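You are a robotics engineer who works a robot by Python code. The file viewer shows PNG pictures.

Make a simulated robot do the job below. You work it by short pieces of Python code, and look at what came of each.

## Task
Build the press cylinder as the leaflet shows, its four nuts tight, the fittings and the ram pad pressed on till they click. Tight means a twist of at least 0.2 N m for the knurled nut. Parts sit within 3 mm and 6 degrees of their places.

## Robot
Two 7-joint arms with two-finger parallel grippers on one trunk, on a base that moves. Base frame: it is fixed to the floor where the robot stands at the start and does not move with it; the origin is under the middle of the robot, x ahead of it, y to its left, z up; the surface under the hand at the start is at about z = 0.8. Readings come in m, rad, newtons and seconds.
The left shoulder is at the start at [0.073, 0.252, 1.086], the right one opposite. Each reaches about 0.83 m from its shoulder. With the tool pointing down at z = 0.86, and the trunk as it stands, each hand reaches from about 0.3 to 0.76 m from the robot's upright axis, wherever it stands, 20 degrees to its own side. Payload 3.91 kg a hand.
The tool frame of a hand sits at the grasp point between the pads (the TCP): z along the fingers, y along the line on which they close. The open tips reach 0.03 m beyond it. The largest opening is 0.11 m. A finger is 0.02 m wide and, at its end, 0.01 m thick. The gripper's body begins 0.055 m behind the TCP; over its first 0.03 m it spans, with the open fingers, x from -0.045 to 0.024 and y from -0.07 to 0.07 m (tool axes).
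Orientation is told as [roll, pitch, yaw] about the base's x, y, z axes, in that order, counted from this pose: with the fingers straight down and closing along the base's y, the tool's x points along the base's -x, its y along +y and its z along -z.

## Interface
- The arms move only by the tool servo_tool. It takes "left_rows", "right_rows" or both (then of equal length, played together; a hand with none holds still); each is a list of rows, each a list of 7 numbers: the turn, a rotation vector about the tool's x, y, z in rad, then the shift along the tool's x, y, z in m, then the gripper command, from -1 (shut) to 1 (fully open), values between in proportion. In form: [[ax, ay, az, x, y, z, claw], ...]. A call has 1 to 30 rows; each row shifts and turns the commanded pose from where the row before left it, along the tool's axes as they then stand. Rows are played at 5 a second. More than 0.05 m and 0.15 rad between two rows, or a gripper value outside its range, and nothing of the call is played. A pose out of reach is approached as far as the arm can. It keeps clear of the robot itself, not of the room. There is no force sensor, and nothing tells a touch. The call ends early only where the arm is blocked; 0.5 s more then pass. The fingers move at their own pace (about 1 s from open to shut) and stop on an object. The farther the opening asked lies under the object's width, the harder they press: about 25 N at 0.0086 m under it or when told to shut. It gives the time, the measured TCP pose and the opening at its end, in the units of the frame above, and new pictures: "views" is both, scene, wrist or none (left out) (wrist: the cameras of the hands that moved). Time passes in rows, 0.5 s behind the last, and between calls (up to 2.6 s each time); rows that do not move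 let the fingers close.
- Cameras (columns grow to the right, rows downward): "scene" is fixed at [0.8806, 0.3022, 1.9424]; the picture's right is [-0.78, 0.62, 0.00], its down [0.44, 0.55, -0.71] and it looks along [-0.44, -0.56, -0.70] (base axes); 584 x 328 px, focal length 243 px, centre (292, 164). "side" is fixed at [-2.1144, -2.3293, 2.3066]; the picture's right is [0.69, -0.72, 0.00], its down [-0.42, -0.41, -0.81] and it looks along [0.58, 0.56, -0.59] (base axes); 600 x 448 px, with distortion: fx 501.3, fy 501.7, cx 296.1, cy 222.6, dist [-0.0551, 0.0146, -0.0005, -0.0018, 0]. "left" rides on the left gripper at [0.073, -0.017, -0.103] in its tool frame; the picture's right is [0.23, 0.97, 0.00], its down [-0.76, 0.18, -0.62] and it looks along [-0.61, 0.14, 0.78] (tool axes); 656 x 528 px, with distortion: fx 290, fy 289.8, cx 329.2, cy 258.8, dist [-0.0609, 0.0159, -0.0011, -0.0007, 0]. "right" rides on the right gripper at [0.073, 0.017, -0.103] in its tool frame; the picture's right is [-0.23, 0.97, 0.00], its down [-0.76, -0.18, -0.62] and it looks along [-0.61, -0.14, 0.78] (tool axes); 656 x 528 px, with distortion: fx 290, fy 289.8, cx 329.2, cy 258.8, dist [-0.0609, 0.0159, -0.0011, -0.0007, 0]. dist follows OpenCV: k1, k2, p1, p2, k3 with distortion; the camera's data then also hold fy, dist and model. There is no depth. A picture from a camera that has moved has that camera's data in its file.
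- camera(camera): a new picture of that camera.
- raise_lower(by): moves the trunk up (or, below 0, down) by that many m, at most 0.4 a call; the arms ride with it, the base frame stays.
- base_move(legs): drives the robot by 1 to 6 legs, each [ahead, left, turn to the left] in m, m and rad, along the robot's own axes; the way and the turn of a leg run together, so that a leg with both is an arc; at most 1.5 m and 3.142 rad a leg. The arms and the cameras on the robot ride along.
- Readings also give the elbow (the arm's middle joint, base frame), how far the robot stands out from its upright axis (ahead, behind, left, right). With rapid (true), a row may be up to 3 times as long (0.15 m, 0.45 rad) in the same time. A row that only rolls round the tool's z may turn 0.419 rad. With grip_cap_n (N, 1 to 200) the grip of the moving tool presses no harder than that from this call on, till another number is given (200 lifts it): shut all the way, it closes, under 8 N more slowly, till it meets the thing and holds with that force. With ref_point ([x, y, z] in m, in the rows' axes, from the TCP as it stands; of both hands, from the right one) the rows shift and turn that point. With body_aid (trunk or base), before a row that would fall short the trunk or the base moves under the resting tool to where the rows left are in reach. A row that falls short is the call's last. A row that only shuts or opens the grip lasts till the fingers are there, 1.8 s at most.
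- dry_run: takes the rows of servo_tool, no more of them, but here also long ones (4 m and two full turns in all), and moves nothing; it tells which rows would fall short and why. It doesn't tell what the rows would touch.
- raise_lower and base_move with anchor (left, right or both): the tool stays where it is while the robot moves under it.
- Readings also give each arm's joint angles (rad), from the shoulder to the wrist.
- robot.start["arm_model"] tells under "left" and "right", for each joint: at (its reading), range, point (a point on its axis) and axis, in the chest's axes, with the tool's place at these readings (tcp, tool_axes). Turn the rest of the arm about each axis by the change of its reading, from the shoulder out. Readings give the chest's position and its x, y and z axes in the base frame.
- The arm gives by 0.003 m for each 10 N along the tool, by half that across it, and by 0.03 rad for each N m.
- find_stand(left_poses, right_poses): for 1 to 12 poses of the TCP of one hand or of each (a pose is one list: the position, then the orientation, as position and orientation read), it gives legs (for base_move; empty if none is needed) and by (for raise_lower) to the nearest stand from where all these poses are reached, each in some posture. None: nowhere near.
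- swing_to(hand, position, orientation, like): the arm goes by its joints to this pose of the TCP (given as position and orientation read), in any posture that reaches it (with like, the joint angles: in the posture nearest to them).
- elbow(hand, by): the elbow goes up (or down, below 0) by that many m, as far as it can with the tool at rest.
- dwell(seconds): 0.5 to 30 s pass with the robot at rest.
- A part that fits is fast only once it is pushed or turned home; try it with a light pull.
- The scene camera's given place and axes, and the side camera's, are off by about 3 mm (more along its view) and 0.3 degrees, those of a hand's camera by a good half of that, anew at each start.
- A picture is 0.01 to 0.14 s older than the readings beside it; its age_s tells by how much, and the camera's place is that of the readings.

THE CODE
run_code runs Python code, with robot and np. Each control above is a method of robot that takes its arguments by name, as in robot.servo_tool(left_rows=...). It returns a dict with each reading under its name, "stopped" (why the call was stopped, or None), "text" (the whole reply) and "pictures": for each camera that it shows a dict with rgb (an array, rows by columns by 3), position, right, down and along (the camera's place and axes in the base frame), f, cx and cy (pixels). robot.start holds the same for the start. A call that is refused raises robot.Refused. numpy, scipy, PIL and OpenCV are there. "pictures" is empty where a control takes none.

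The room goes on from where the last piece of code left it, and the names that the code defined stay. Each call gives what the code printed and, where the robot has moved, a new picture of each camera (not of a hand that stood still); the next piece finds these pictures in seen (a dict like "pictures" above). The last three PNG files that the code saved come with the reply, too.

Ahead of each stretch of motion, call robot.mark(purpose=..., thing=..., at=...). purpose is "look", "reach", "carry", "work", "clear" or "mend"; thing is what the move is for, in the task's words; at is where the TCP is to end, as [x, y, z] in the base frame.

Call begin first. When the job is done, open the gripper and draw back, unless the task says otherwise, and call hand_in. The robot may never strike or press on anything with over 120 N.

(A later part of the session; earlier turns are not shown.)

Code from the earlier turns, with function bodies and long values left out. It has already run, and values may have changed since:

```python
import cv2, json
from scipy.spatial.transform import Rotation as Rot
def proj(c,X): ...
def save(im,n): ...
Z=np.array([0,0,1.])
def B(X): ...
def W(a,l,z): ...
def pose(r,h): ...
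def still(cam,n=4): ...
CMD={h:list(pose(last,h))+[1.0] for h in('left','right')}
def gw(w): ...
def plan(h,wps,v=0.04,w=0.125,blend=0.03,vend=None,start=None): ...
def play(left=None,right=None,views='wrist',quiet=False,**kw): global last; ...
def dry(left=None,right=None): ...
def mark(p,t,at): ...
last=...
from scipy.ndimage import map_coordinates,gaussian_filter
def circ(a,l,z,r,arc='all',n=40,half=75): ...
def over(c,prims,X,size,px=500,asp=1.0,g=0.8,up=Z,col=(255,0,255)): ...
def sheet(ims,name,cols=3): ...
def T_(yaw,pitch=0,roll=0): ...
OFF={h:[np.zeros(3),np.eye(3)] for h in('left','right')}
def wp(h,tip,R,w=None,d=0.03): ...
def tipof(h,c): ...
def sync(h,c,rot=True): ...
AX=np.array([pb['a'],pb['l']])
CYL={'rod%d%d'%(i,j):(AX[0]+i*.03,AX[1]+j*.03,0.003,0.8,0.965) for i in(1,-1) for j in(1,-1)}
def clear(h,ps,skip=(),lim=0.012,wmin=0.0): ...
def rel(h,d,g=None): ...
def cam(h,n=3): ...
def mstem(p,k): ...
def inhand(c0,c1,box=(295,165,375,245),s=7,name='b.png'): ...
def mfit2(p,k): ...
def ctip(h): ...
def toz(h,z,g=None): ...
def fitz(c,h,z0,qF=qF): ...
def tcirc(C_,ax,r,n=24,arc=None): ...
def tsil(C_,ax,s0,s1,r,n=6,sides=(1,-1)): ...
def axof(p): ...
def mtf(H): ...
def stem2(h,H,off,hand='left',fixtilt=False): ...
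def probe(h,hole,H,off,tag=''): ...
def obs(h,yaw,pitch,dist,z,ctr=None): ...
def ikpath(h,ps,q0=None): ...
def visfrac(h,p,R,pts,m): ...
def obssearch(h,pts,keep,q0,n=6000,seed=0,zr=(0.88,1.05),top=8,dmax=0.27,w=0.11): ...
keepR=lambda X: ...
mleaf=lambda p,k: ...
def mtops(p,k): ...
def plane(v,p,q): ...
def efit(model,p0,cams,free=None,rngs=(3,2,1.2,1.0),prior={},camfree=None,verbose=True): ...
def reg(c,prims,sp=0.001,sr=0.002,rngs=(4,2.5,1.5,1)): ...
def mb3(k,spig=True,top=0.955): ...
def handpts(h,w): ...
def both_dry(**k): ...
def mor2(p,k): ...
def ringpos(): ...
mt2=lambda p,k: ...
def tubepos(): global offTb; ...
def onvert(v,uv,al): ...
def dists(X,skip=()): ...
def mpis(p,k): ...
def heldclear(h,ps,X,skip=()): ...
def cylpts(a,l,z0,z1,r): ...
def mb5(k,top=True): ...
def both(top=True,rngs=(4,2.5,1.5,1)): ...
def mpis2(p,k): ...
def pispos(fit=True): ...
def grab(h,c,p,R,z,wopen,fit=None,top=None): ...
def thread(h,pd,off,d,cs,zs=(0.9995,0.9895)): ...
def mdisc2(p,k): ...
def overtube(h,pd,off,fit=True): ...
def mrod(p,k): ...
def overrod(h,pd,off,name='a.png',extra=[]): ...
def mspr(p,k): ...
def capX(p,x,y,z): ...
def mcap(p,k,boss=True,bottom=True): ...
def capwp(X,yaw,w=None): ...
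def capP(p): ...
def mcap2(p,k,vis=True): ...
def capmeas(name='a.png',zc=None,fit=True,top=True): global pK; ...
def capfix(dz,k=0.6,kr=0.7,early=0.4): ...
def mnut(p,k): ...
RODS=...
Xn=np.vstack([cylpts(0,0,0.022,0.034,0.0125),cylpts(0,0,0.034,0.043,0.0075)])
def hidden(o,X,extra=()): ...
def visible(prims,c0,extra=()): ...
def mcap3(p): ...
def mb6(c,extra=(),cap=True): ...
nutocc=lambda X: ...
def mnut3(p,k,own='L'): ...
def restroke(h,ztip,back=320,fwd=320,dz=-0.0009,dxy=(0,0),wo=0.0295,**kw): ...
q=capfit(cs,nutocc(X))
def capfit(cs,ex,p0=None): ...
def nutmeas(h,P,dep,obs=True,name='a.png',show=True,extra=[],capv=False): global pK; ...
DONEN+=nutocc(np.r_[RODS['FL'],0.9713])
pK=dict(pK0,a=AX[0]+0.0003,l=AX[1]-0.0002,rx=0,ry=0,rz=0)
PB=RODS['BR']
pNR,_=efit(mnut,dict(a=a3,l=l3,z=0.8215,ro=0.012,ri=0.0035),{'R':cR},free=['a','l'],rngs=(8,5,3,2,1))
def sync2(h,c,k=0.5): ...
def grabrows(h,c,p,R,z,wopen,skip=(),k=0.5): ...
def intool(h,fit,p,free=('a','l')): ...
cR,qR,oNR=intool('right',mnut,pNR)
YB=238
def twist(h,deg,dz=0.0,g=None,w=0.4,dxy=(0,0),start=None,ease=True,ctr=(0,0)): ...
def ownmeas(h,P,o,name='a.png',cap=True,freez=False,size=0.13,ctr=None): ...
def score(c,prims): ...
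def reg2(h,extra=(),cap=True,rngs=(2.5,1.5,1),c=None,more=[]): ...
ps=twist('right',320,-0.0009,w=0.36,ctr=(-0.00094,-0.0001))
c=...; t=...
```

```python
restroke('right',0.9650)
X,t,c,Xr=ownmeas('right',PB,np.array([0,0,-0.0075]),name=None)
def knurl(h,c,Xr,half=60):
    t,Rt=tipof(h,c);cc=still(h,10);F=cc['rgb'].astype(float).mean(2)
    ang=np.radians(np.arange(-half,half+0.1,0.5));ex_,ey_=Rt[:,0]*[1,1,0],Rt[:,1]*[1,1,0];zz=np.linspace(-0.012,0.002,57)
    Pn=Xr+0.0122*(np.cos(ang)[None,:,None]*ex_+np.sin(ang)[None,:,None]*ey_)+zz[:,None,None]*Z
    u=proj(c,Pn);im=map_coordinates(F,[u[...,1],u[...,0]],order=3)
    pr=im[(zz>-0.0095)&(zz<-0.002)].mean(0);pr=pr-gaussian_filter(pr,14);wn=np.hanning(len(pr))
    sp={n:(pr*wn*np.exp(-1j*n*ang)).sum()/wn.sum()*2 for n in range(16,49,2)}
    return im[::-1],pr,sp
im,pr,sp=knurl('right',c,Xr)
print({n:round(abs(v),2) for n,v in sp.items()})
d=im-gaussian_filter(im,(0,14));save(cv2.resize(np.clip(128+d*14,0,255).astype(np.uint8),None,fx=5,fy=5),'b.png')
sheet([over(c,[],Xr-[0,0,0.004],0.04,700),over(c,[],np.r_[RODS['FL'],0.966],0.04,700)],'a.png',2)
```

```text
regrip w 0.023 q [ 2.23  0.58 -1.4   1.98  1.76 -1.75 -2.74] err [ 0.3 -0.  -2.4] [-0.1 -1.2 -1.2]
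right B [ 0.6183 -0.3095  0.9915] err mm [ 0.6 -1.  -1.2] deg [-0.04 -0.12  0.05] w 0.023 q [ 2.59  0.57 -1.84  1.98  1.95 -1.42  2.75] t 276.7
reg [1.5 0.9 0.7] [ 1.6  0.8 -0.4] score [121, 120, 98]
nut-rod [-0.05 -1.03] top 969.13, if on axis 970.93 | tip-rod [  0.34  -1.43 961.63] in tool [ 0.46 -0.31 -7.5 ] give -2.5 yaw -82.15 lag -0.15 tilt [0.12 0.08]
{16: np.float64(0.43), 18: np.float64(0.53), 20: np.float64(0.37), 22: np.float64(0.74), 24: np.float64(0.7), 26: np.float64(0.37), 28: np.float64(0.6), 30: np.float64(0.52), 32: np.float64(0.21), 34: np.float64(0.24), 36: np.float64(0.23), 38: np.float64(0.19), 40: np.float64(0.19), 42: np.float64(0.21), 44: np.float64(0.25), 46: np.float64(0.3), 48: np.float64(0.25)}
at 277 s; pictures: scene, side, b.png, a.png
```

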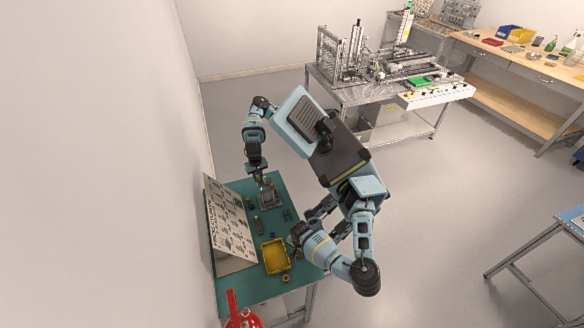

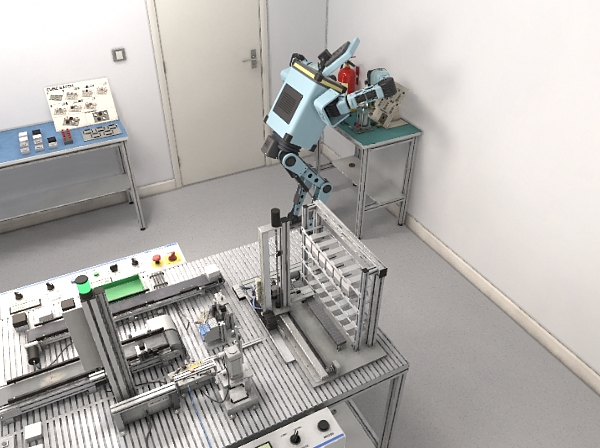

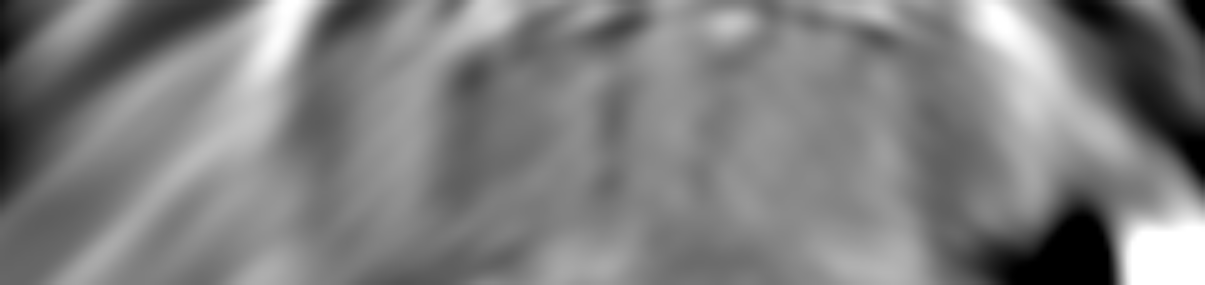

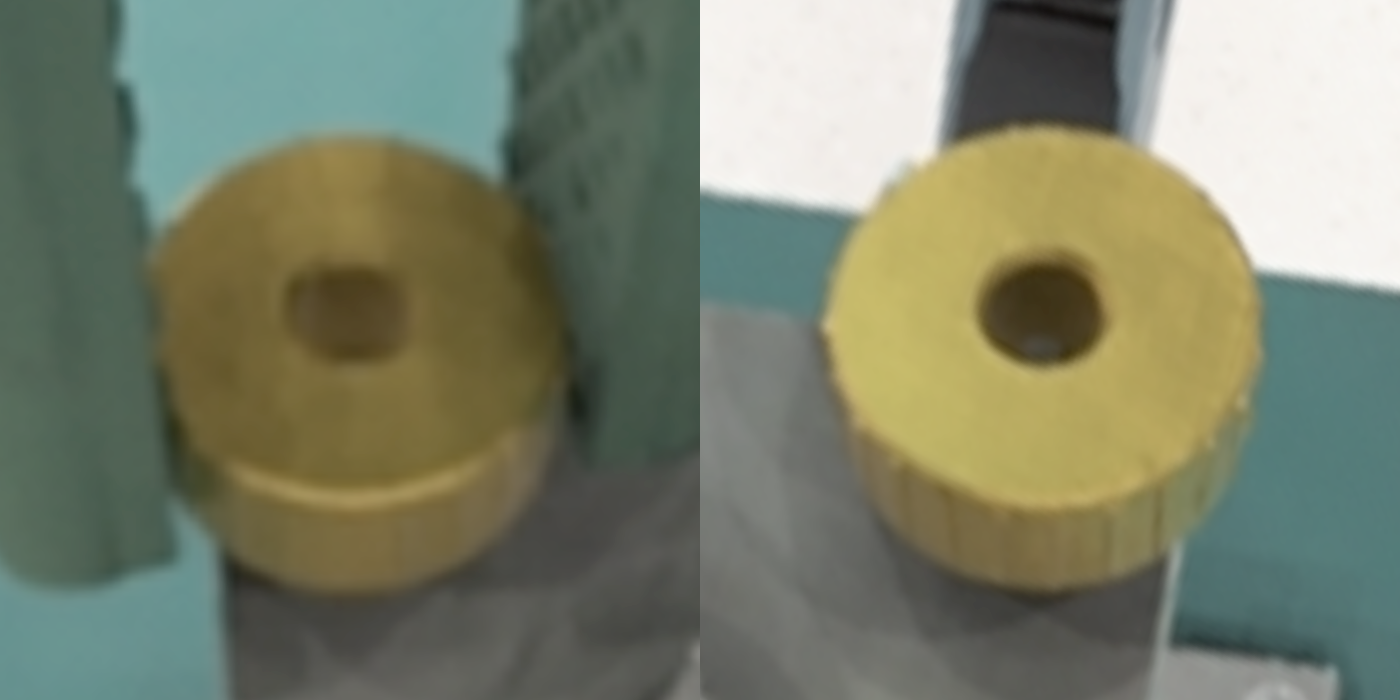

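```python
def lagof(h):
    p,R=pose(last,h);return np.degrees(B(Rot.from_matrix(R@CMD[h][1].T).as_rotvec()))[2]
def step(h,deg,w=0.3,cam_=True,P=None,dep=0.007):
    play(**{h:twist(h,deg,-0.001*deg/360,w=w)},views='none',quiet=True)
    print('turn',deg,'lag %.2f'%lagof(h),'w',last[h+'_grip_width'],'q7',last[h+'_joint angles'][6],'err',np.round(B(pose(last,h)[0]-CMD[h][0])*1e3,1),'t',last['t'])
    if cam_: return ownmeas(h,P,np.array([0,0,-dep]))
restroke('right',0.9655,fwd=0)
print('lag at grip %.2f'%lagof('right'))
X,t,c,Xr=step('right',120,P=PB)
if lagof('right')<0.6: X,t,c,Xr=step('right',60,P=PB)
```

```text
regrip w 0.0229 q [ 2.2   0.58 -1.4   1.98  1.73 -1.75 -2.74] err [-0.4  0.2 -2.9] [-0.2  0.2 -2.9]
lag at grip 0.05
turn 120 lag 0.29 w 0.0229 q7 -0.661 err [-0.2  0.6 -2.9] t 283.2
reg [ 1.4  0.4 -0.9] [1.1 1.9 1.2] score [118, 118, 118]
nut-rod [0.24 0.64] top 968.82, if on axis 969.77 | tip-rod [  0.14  -0.12 961.82] in tool [-0.63 -0.46 -7.  ] give -3.4 yaw 118.10 lag 0.10 tilt [0.07 0.08]
turn 60 lag 0.19 w 0.0229 q7 0.37 err [ 0.   0.4 -2.9] t 284.5
reg [-0.3 -0.5  0.9] [1.1 2.1 1.7] score [144, 144, 144]
nut-rod [0.9  0.28] top 968.77, if on axis 970.20 | tip-rod [  0.09   0.13 961.77] in tool [-0.58 -0.59 -7.  ] give -3.2 yaw 58.19 lag 0.19 tilt [0.05 0.23]
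at 284 s; pictures: scene, right, side, a.png
```

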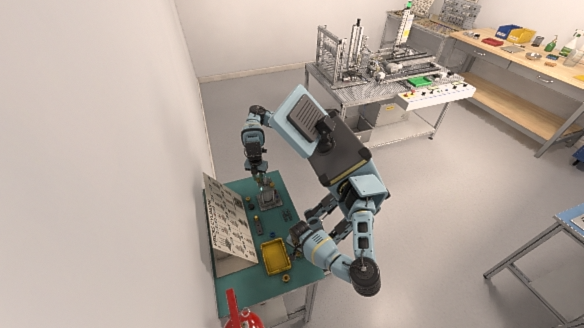

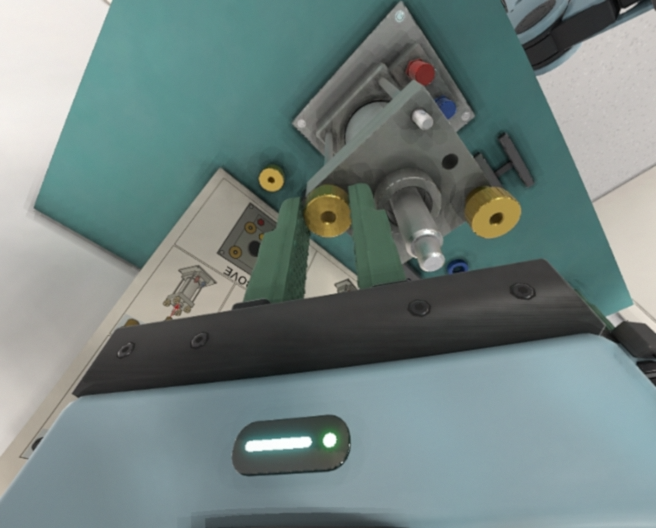

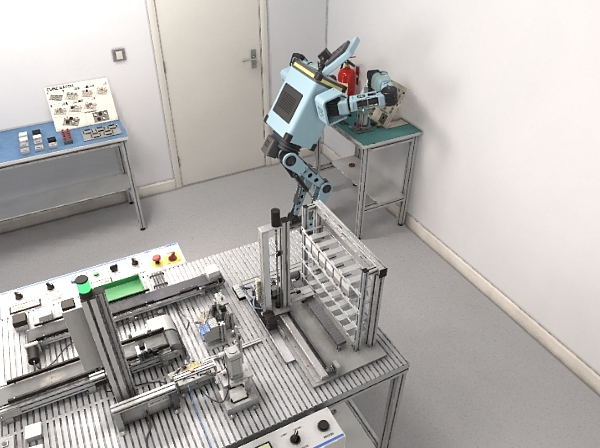

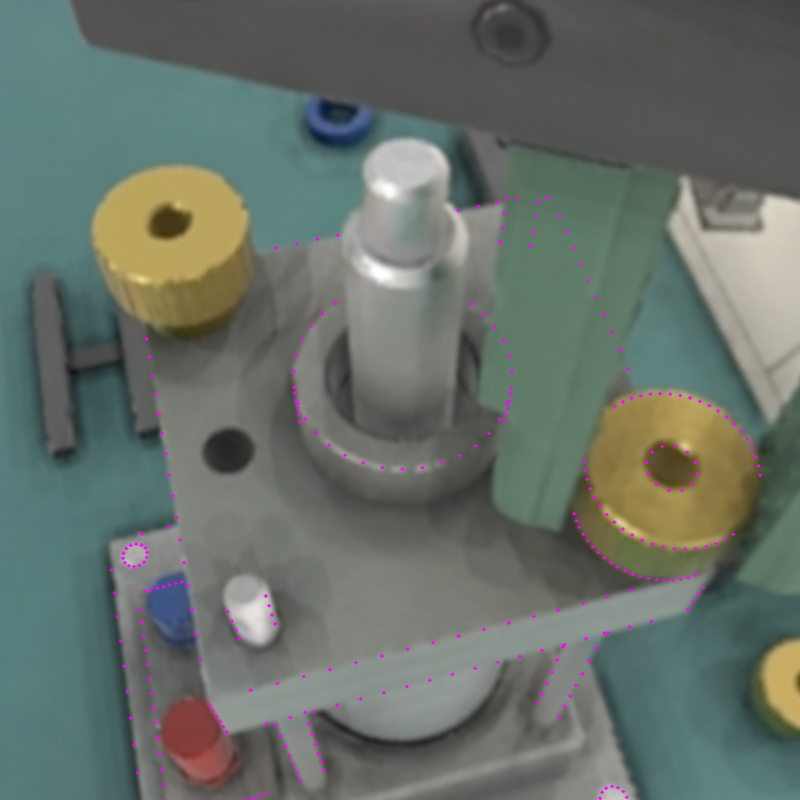

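```python
X,t,c,Xr=step('right',65,P=PB,dep=0.008)
im1=over(c,[],Xr-[0,0,0.004],0.04,600)
if lagof('right')<0.6: X,t,c,Xr=step('right',65,P=PB,dep=0.008)
sheet([im1,over(c,[],Xr-[0,0,0.004],0.04,600)],'b.png',2)
```

```text
turn 65 lag 0.10 w 0.0227 q7 1.487 err [-0.6 -0.6 -2.2] t 285.8
reg [ 1.2  2.8 -0.1] [-1.7  4.6  0.2] score [112, 112, 112]
nut-rod [0.43 0.22] top 970.30, if on axis 970.85 | tip-rod [ -1.     0.54 962.3 ] in tool [-1.43 -0.14 -8.01] give -2.5 yaw -6.99 lag 0.01 tilt [-0.2   0.05]
turn 65 lag 0.19 w 0.0227 q7 2.595 err [ 0.6 -0.3 -1. ] t 287.2
reg [1.6 2.4 1.5] [-1.5  1.2  0.3] score [114, 114, 114]
nut-rod [0.19 0.41] top 971.28, if on axis 970.61 | tip-rod [  0.38   0.02 963.28] in tool [ 0.39 -0.07 -8.  ] give -1.4 yaw -71.85 lag 0.15 tilt [ 0.06 -0.32]
at 287 s; pictures: scene, right, side, a.png, b.png
```

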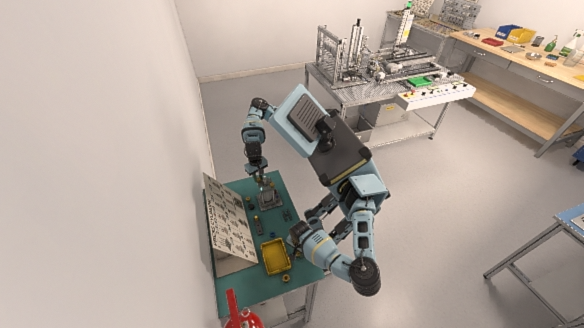

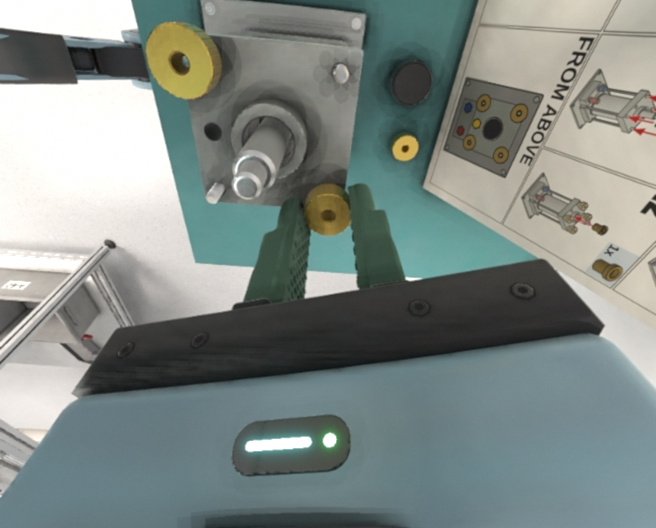

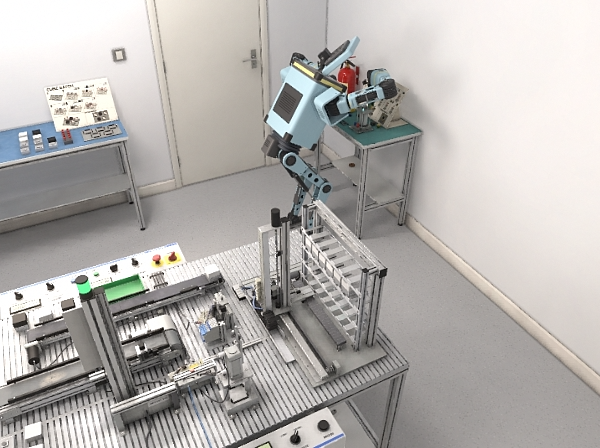

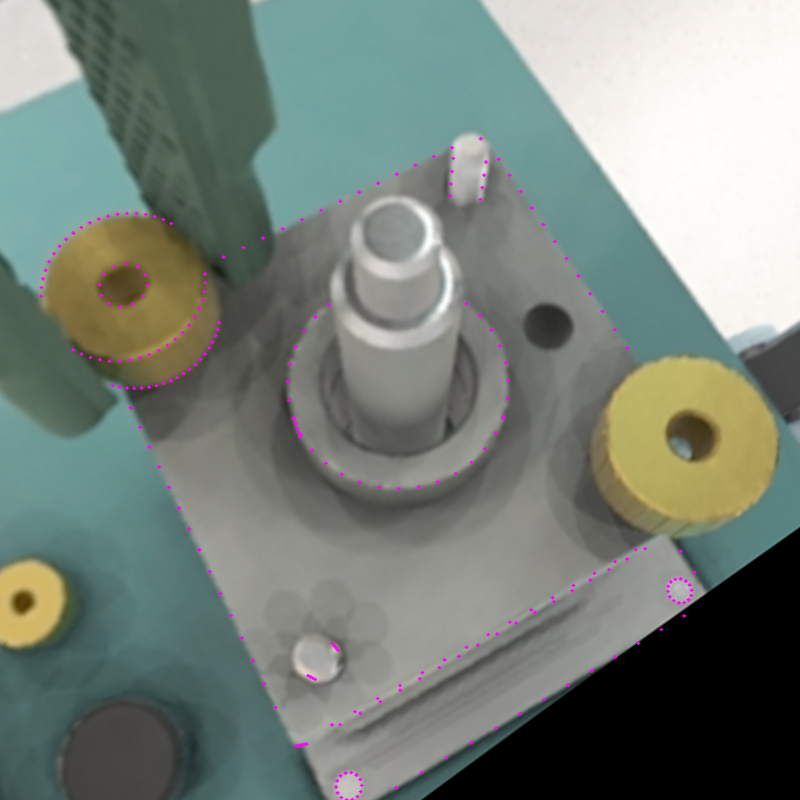

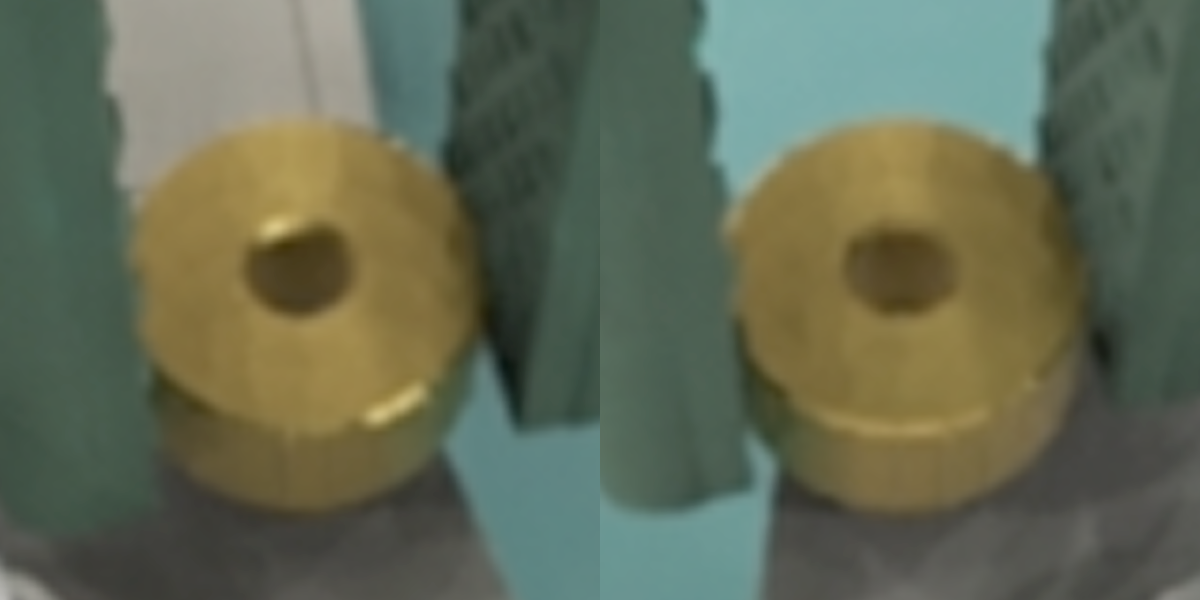

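```python
DONEN+=nutocc(np.r_[RODS['BR'],0.9708]);CYL['nBR']=(*RODS['BR'],0.0125,0.949,0.9715)
cb=reg2('right',DONEN,cap=False);_=capfit({'R':cb},DONEN)
a4,l4=CYL['nRF'][:2]
pq,_=efit(mnut,dict(a=a4,l=l4,z=0.8215,ro=0.012,ri=0.0035),{'R':c},free=['a','l'],rngs=(5,3,2,1));a4,l4=pq['a'],pq['l'];CYL['nRF']=(a4,l4,0.013,0.8,0.822)
mpad=lambda p,k:[circ(p['a'],p['l'],p['z'],p['r'],n=32)]
pq,_=efit(mpad,dict(a=0.682,l=-0.263,z=0.82,r=0.017),{'R':c},free=['a','l','r'],rngs=(5,3,2,1))
oR=[CMD['right'][0],CMD['right'][1],gw(0.030)]
upR=[oR]+plan('right',[rel('right',(0,0,0.022),gw(0.031))],v=0.02,vend=0.02,start=oR)
YR2=120
psR=plan('right',[wp('right',(0.655,-0.325,0.99),T_(-10),0.034),wp('right',(a4,l4-0.006,0.95),T_(60),0.036),wp('right',(a4,l4,0.88),T_(YR2-10),0.038),wp('right',(a4,l4,0.842),T_(YR2))],v=0.035,w=0.33,blend=0.02,start=upR[-1])
clear('right',upR+psR,skip=('capIn','nBR','rod1-1'),wmin=0.03);dry(right=upR+psR);print(len(psR),ikpath('right',upR+psR))
PF=RODS['FR']
ps2=plan('right',[wp('right',(a4,l4,0.812),T_(YR2),0.034)],start=psR[-1]);clear('right',upR+psR+ps2,skip=('capIn','nBR','rod1-1','nRF','pisIn','pisTop','bossIn'),wmin=0.03,lim=0.02)
```

```text
reg [0.7 2.4 0.3] [-1.4 -1.1 -0.8] score [41, 42, 41]
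cap [ -0.31   0.52 948.3 ] normal deg [ 0.49 -1.79] rz 0.03 z at rods {'FL': 949.48, 'BL': 948.96, 'FR': 947.6, 'BR': 947.09}
a=691.52(0.07) l=-315.53(0.08) | med px 0.13
a=681.31(0.17) l=-262.27(0.17) r=18.55(0.13) | med px 0.15
near: {'fing-bossIn': 11.3}
dry 16 every row is in reach
13 (array([ 2.11,  0.54, -1.68,  1.74,  1.56, -1.47, -0.9 ]), np.float64(0.0002))
near: {'fing-leaflet': 8.3, 'fing-table': 12.5}
at 287 s; pictures: scene, side
```

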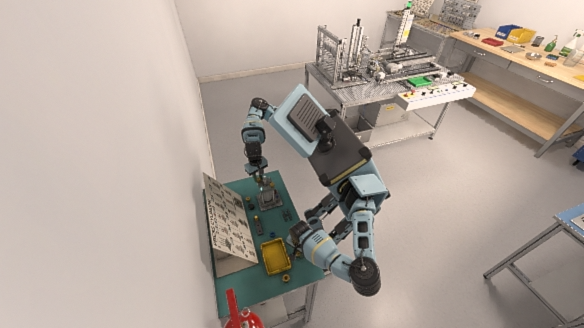

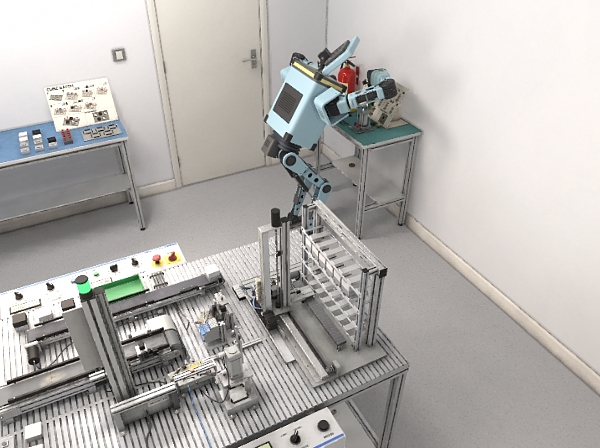

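```python
CYL['pad']=(pq['a'],pq['l'],0.0186,0.8,0.822)
mark('clear','knurled nut',W(*PB,1.017))
play(right=upR,views='none',quiet=True)
mark('reach','knurled nut',W(a4,l4,0.8422))
play(right=psR)
cR=cam('right')
pNR,_=efit(mnut,dict(a=a4,l=l4,z=0.8215,ro=0.012,ri=0.0035),{'R':cR},free=['a','l'],rngs=(8,5,3,2,1))
cb=reg2('right',DONEN,cap=False,c=cR);q,mc=capfit({'R':cb},DONEN)
sheet([over(cR,mnut(pNR,'L'),(pNR['a'],pNR['l'],0.815),0.06,700),over(cb,mc(q,'R')+mb6(cb,DONEN,False),(AX[0],AX[1],0.89),0.18,700)],'a.png',2)
print(tipof('right',cR)[0])
```

```text
Traceback (most recent call last):
  File "code139", line 5, in <module>
    play(right=psR)
    ~~~~^^^^^^^^^^^
  File "code10", line 43, in play
    r=robot.servo_tool(**a,views=views if i+30>=n else 'none',**kw);last=r
Refused: row 2 steps farther than a row can; nothing moved
at 289 s; pictures: scene, right, side
```

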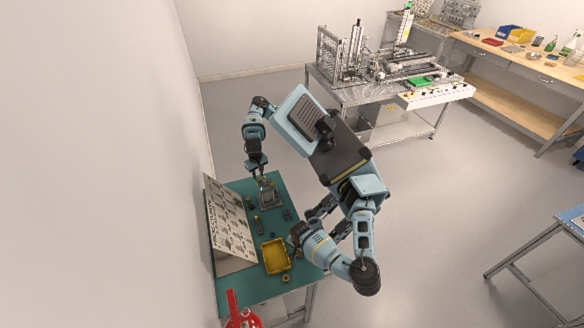

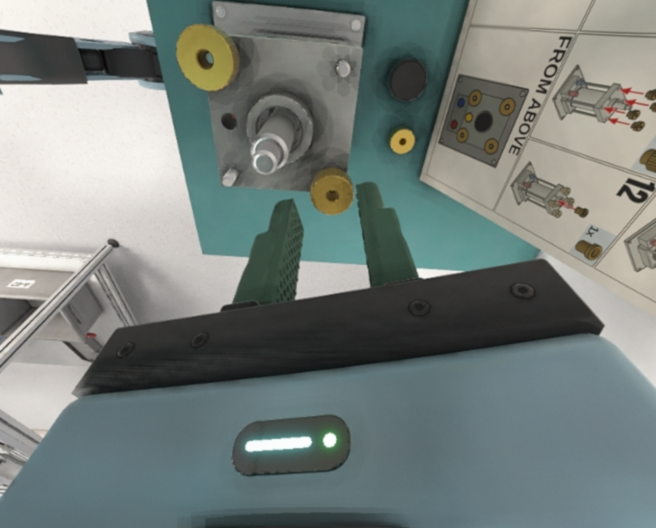

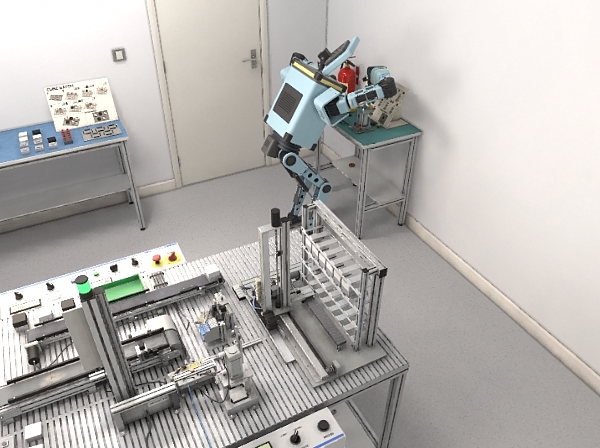

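```python
psR=plan('right',[wp('right',(0.655,-0.325,0.99),T_(-10),0.034),wp('right',(a4,l4-0.006,0.95),T_(60),0.036),wp('right',(a4,l4,0.88),T_(YR2-10),0.038),wp('right',(a4,l4,0.842),T_(YR2))],v=0.035,w=0.145,blend=0.02)
print(len(psR))
if both_dry(right=psR,wmin={'right':0.03}):
    play(right=psR)
    cR=cam('right')
    pNR,_=efit(mnut,dict(a=a4,l=l4,z=0.8215,ro=0.012,ri=0.0035),{'R':cR},free=['a','l'],rngs=(8,5,3,2,1))
    cb=reg2('right',DONEN,cap=False,c=cR);q,mc=capfit({'R':cb},DONEN)
    sheet([over(cR,mnut(pNR,'L'),(pNR['a'],pNR['l'],0.815),0.06,700),over(cb,mc(q,'R')+mb6(cb,DONEN,False),(AX[0],AX[1],0.89),0.18,700)],'a.png',2)
    print(tipof('right',cR)[0])
```

```text
26
near: {'body-rod1-1': 10.2, 'body-capIn': 1.9, 'body-nBR': 0.5}
dry 26 every row is in reach
at 289 s; pictures: scene, side
```

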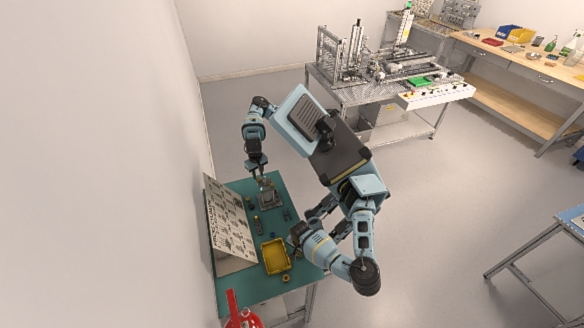

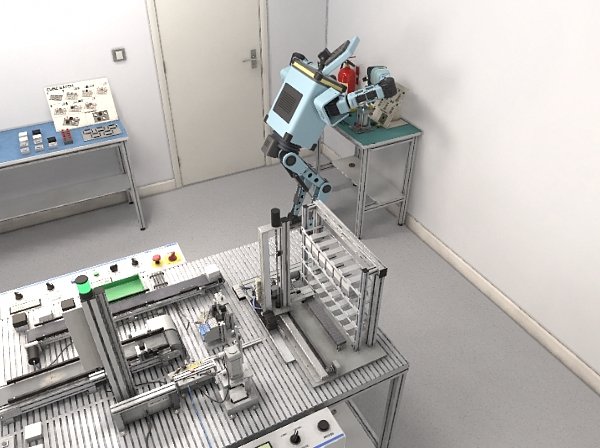

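```python
for y in range(120,250,10):
    best={}
    for z in np.arange(0.812,0.95,0.008):
        R=T_(y);p=np.array([a4,l4,z+0.03])
        for k,Xh in handpts('right',0.036).items():
            for n,d in dists(p+Xh@R.T,('nRF','table')).items(): best[k+'-'+n]=min(best.get(k+'-'+n,9),d)
    print(y,{k:round(float(v)*1e3,1) for k,v in best.items() if v<0.016})
```

```text
120 {'fing-leaflet': 7.5, 'fing-table': 12.5, 'body-capIn': 6.4, 'body-nBR': 7.5}
130 {'fing-leaflet': 8.7, 'fing-table': 12.5, 'body-capIn': 7.8}
140 {'fing-pad': 14.1, 'fing-leaflet': 10.6, 'fing-table': 12.5, 'body-capIn': 6.5}
150 {'fing-pad': 10.0, 'fing-leaflet': 13.2, 'fing-table': 12.5, 'body-capIn': 7.7, 'body-nBR': 14.0}
160 {'fing-pad': 7.1, 'fing-table': 12.5, 'body-capIn': 9.2, 'body-nBR': 14.3, 'cam-leaflet': 11.6}
170 {'fing-pad': 5.9, 'fing-table': 12.5, 'body-capIn': 7.6, 'cam-leaflet': 8.1}
180 {'fing-pad': 6.7, 'fing-table': 12.5, 'body-capIn': 6.5, 'body-nBR': 15.9, 'cam-leaflet': 7.2}
190 {'fing-pad': 7.7, 'fing-table': 12.5, 'body-capIn': 7.9, 'body-nBR': 13.9, 'cam-leaflet': 3.0}
200 {'fing-pad': 7.0, 'fing-table': 12.5, 'body-capIn': 6.1, 'body-nBR': 14.5, 'cam-leaflet': 1.5}
210 {'fing-pad': 5.9, 'fing-leaflet': 13.2, 'fing-table': 12.5, 'body-capIn': -1.3, 'cam-leaflet': 2.8}
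220 {'fing-pad': 6.8, 'fing-leaflet': 10.6, 'fing-table': 12.5, 'body-capIn': -5.8, 'body-nBR': 14.6, 'cam-leaflet': 6.9}
230 {'fing-pad': 9.4, 'fing-leaflet': 8.7, 'fing-table': 12.5, 'body-rod1-1': 14.9, 'body-capIn': -6.5, 'body-nBR': 5.4, 'cam-leaflet': 13.6}
240 {'fing-pad': 13.3, 'fing-leaflet': 7.5, 'fing-table': 12.5, 'body-rod1-1': 10.0, 'body-capIn': -3.4, 'body-nBR': 0.5}
at 289 s; pictures: none, as the robot has not moved
```

```python
YR2=140
psR=plan('right',[wp('right',(0.65,-0.325,0.99),T_(-10),0.034),wp('right',(a4-0.004,l4-0.008,0.965),T_(70),0.036),wp('right',(a4,l4-0.003,0.90),T_(YR2),0.036),wp('right',(a4,l4,0.842),T_(YR2))],v=0.03,w=0.145,blend=0.015)
print(len(psR))
if both_dry(right=psR,wmin={'right':0.03},lim=0.005):
    play(right=psR)
    cR=cam('right')
    pNR,_=efit(mnut,dict(a=a4,l=l4,z=0.8215,ro=0.012,ri=0.0035),{'R':cR},free=['a','l'],rngs=(8,5,3,2,1))
    cb=reg2('right',DONEN,cap=False,c=cR);q,mc=capfit({'R':cb},DONEN)
    sheet([over(cR,mnut(pNR,'L'),(pNR['a'],pNR['l'],0.815),0.06,700),over(cb,mc(q,'R')+mb6(cb,DONEN,False),(AX[0],AX[1],0.89),0.18,700)],'a.png',2)
    print(tipof('right',cR)[0])
```

```text
30
near: {'body-capIn': 6.5}
dry 30 every row is in reach
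right B [ 0.6907 -0.3177  0.8707] err mm [-0.6 -1.1  0.1] deg [0.24 0.02 0.35] w 0.0356 q [ 2.07  0.55 -1.63  1.74  1.54 -1.5  -1.26] t 295.1
a=690.69(0.05) l=-315.66(0.05) | med px 0.17
reg [ 0.  -0.3 -0.4] [ 0.2 -0.9  0.6] score [9, 12, 12]
cap [  0.3   -0.2  949.06] normal deg [0. 0.] rz 0.00 z at rods {'FL': 949.06, 'BL': 949.06, 'FR': 949.06, 'BR': 949.06}
[ 0.689  -0.316   0.8396]
at 295 s; pictures: scene, right, side, a.png
```

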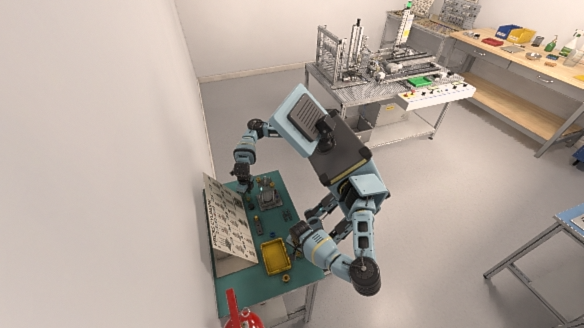

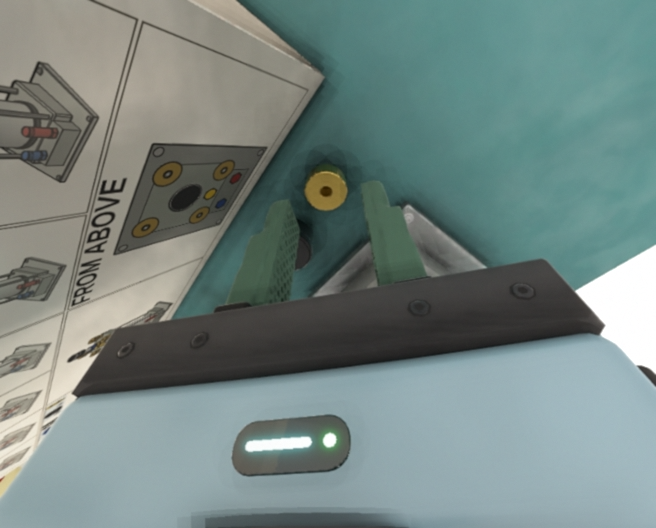

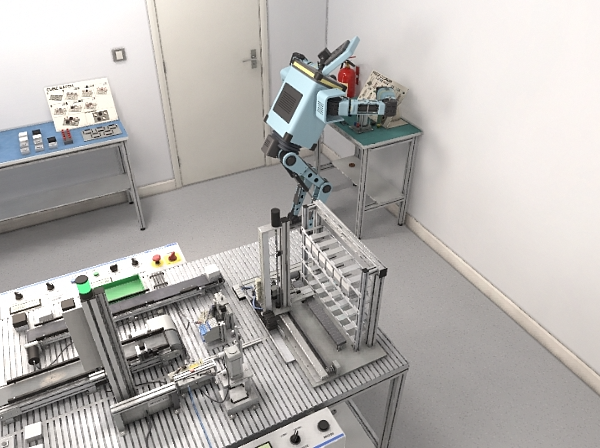

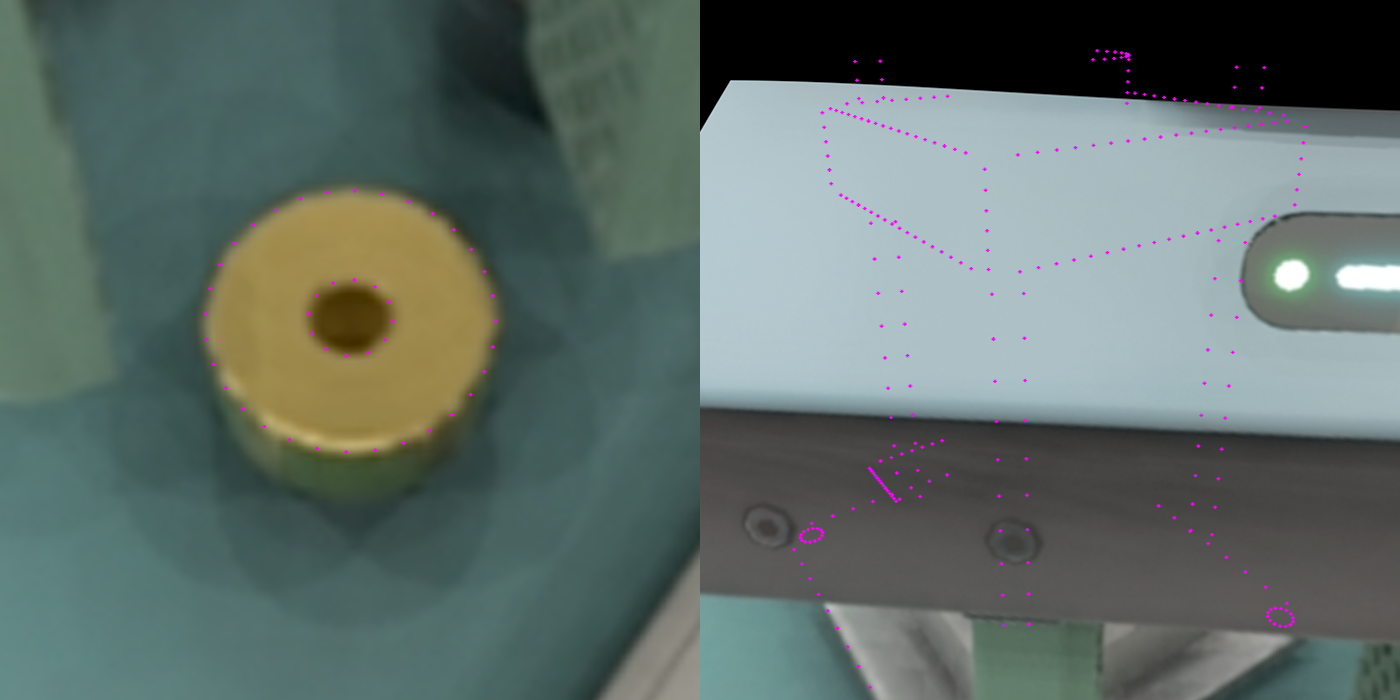

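```python
gr=grabrows('right',cR,pNR,T_(YR2),0.8125,0.033,('nRF',))
play(right=gr+[[gr[-1][0],gr[-1][1],-1.0]])
cR,qR,oNR=intool('right',mnut,pNR)
del CYL['nRF']
OFF['right']=[np.array([-0.3,-1.0,-0.3])*1e-3,np.eye(3)]
sh=-(T_(YB)@np.r_[oNR[:2],0])
wps=[rel('right',(0,-0.002,0.085)),wp('right',(0.672,-0.345,0.975),T_(165)),wp('right',(0.615,-0.352,1.0),T_(200)),wp('right',(0.568,-0.328,1.0),T_(228)),wp('right',np.r_[PF,0.993]+sh,T_(YB)),wp('right',np.r_[PF,0.980]+sh,T_(YB))]
ps=plan('right',wps,v=0.035,w=0.14,vend=0.004,blend=0.02)
heldclear('right',ps,Xn);both_dry(right=ps,wmin={'right':0.024});print(len(ps),ikpath('right',ps))
dn=plan('right',[wp('right',(*PF,0.965),T_(YB))],start=ps[-1]);tw=twist('right',320,start=dn[-1]);dry(right=ps[::3]+dn[-1:]+tw);print(ikpath('right',ps+dn+tw))
```

```text
right OFF [ 2.   -0.94  1.04] rot deg [-0.33 -0.06 -0.24]
near: {'body-capIn': 4.6}
right B [ 0.6919 -0.3184  0.8433] err mm [-0.8 -1.8 -0.2] deg [-0.14 -0.26  0.18] w 0.0228 q [ 2.06  0.53 -1.68  1.72  1.51 -1.45 -1.26] t 296.9
right tip [ 691.3 -317.1  813.5] in tool [-1.05 -0.01 -7.96] tilt [ 0.16 -0.13]
held near: {'rod-1-1': 4.0}
near: {'body-capIn': 7.9}
dry 19 every row is in reach
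19 (array([ 2.27,  0.6 , -1.37,  2.16,  1.85, -1.74, -2.57]), np.float64(0.0002))
dry 23 every row is in reach
(array([ 2.76,  0.57, -1.94,  2.18,  2.03, -1.29,  2.86]), np.float64(0.0002))
at 297 s; pictures: scene, right, side
```

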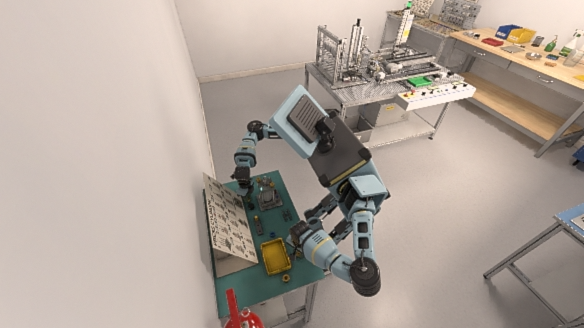

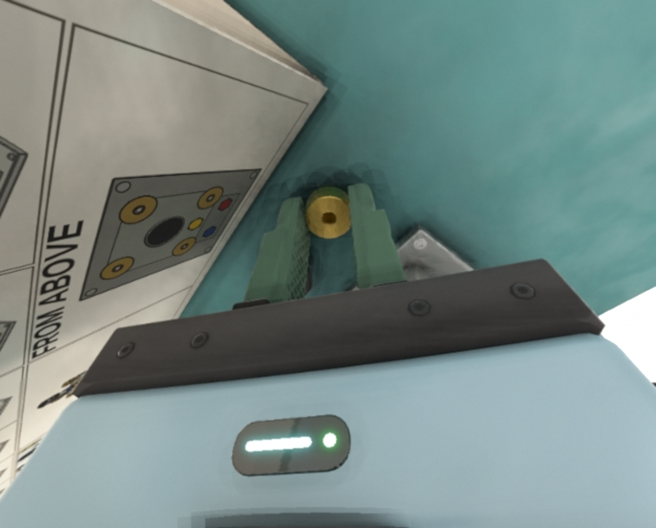

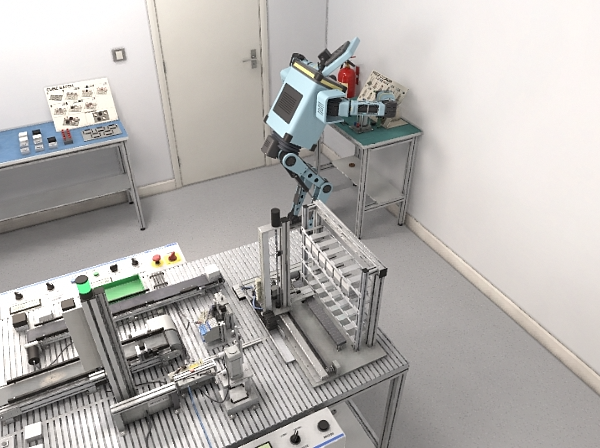

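```python
YB2=246
sh=-(T_(YB2)@np.r_[oNR[:2],0])
wps=[rel('right',(0.001,-0.002,0.085)),wp('right',(0.672,-0.345,0.975),T_(165)),wp('right',(0.615,-0.352,1.0),T_(203)),wp('right',(0.568,-0.328,1.0),T_(235)),wp('right',np.r_[PF,0.993]+sh,T_(YB2)),wp('right',np.r_[PF,0.9805]+sh,T_(YB2))]
ps=plan('right',wps,v=0.035,w=0.14,vend=0.004,blend=0.02)
mark('carry','knurled nut',W(*PF,0.966+0.03))
if both_dry(right=ps,wmin={'right':0.024}):
    play(right=ps)
NTOP={'FL':0.9707,'BR':0.9707}
def mb6(c,extra=(),cap=True):
    out=visible(mb5('L',False)+(mcap3(pK) if cap else []),c,extra)
    nn=[x for k,z in NTOP.items() for x in(circ(*RODS[k],z,0.012,n=28),circ(*RODS[k],z,0.0035,n=10))]
    return out+(visible(nn,c,[e for e in extra if e[4]>0.9735]) if nn else [])
X,t,c,Xr=ownmeas('right',PF,oNR)
```

```text
near: {'body-capIn': 8.0}
dry 20 every row is in reach
right B [ 0.5581 -0.309   1.0096] err mm [-0.1 -1.5 -0.6] deg [0.   0.   0.19] w 0.0228 q [ 2.25  0.61 -1.36  2.17  1.84 -1.74 -2.71] t 301.2
reg [1.3 1.7 0.7] [-0.3 -2.9  0.8] score [115, 115, 116]
nut-rod [ 0.03 -0.69] top 988.10, if on axis 989.00 | tip-rod [  0.65   0.   980.14] in tool [-0.87 -0.24 -7.96] give -0.4 yaw -113.95 lag 0.05 tilt [ 0.25 -0.04]
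at 301 s; pictures: scene, right, side, a.png
```

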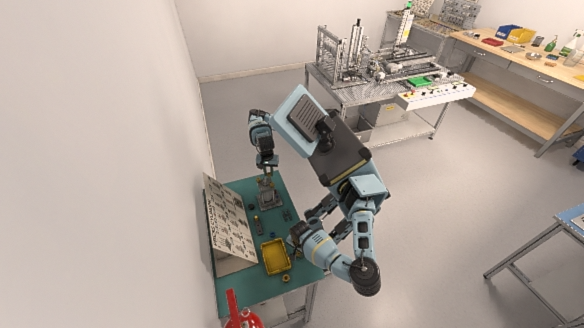

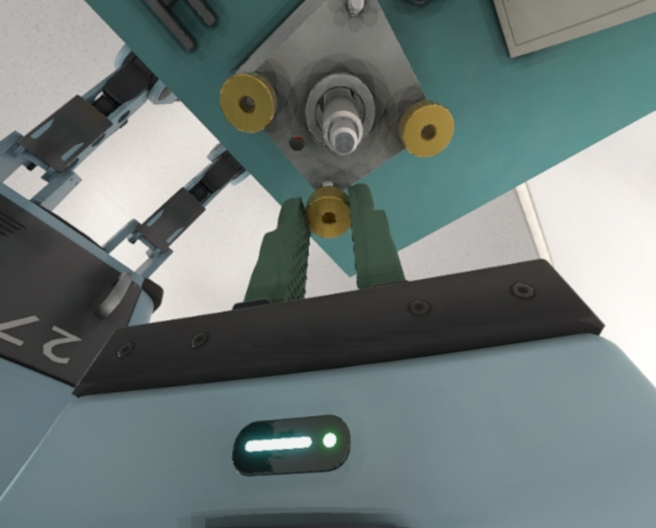

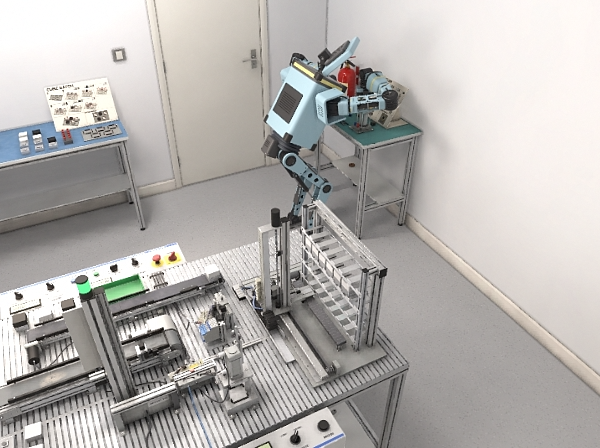

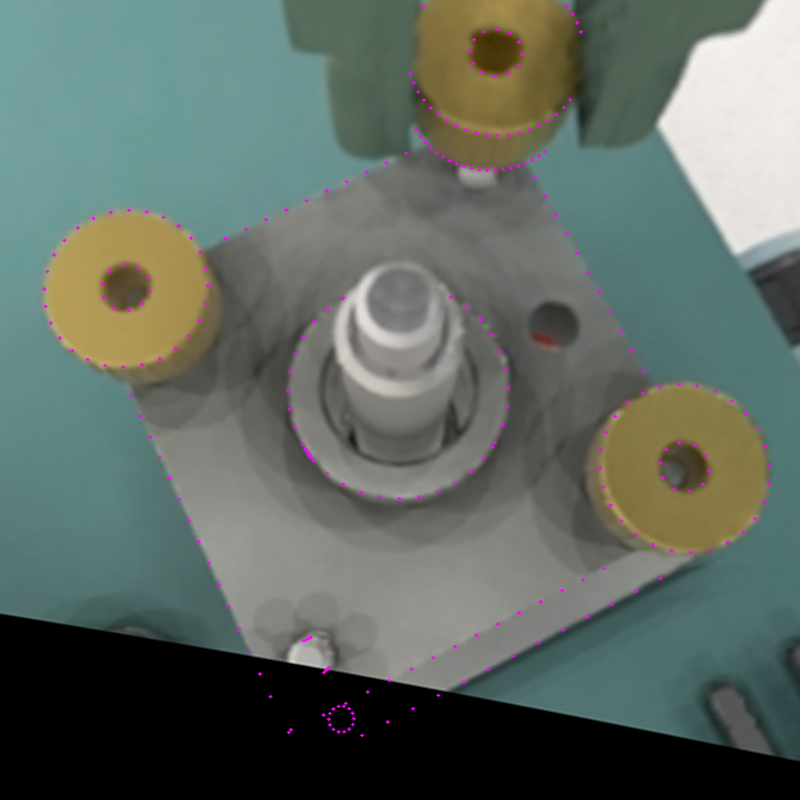

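```python
sync('right',c,rot=False)
play(right=plan('right',[rel('right',(-0.0001,0.0003,-0.0015)),rel('right',(-0.0001,0.0003,-0.008))],v=0.003,vend=0.002,blend=0.0005))
X,t,c,Xr=ownmeas('right',PF,oNR)
if t[2]-ctip('right')[2]<0.0015:
    play(right=plan('right',[toz('right',0.9754-0.0083-0.002)],v=0.003,vend=0.002))
    X,t,c,Xr=ownmeas('right',PF,oNR)
```

```text
right tip [ 558.71 -307.48  980.14] off mm [-0.51 -0.05  0.06] rot deg [ 0.04  0.25 -0.05]
right B [ 0.5575 -0.3074  1.0005] err mm [-0.6 -0.2 -1.7] deg [-0.05 -0.1   0.07] w 0.0228 q [ 2.23  0.61 -1.37  2.17  1.82 -1.73 -2.7 ] t 302.5
reg [2.  2.6 1.2] [-0.  -4.  -0.1] score [68, 113, 111]
nut-rod [-0.29  0.27] top 980.03, if on axis 979.96 | tip-rod [  0.26   1.1  972.07] in tool [-0.98 -0.14 -7.96] give -0.1 yaw -114.00 lag -0.00 tilt [ 0.16 -0.06]
right B [ 0.5585 -0.3077  0.9971] err mm [ 0.4 -0.5  1.9] deg [ 0.06 -0.15  0.07] w 0.0228 q [ 2.22  0.61 -1.37  2.18  1.8  -1.73 -2.7 ] t 303.4
reg [2.1 1.6 0.1] [-0.7 -3.1  0.6] score [106, 107, 107]
nut-rod [0.31 0.39] top 975.50, if on axis 974.65 | tip-rod [  0.7    1.22 967.54] in tool [-0.9   0.01 -7.96] give 2.4 yaw -114.09 lag -0.09 tilt [0.24 0.04]
at 303 s; pictures: scene, right, side, a.png
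```

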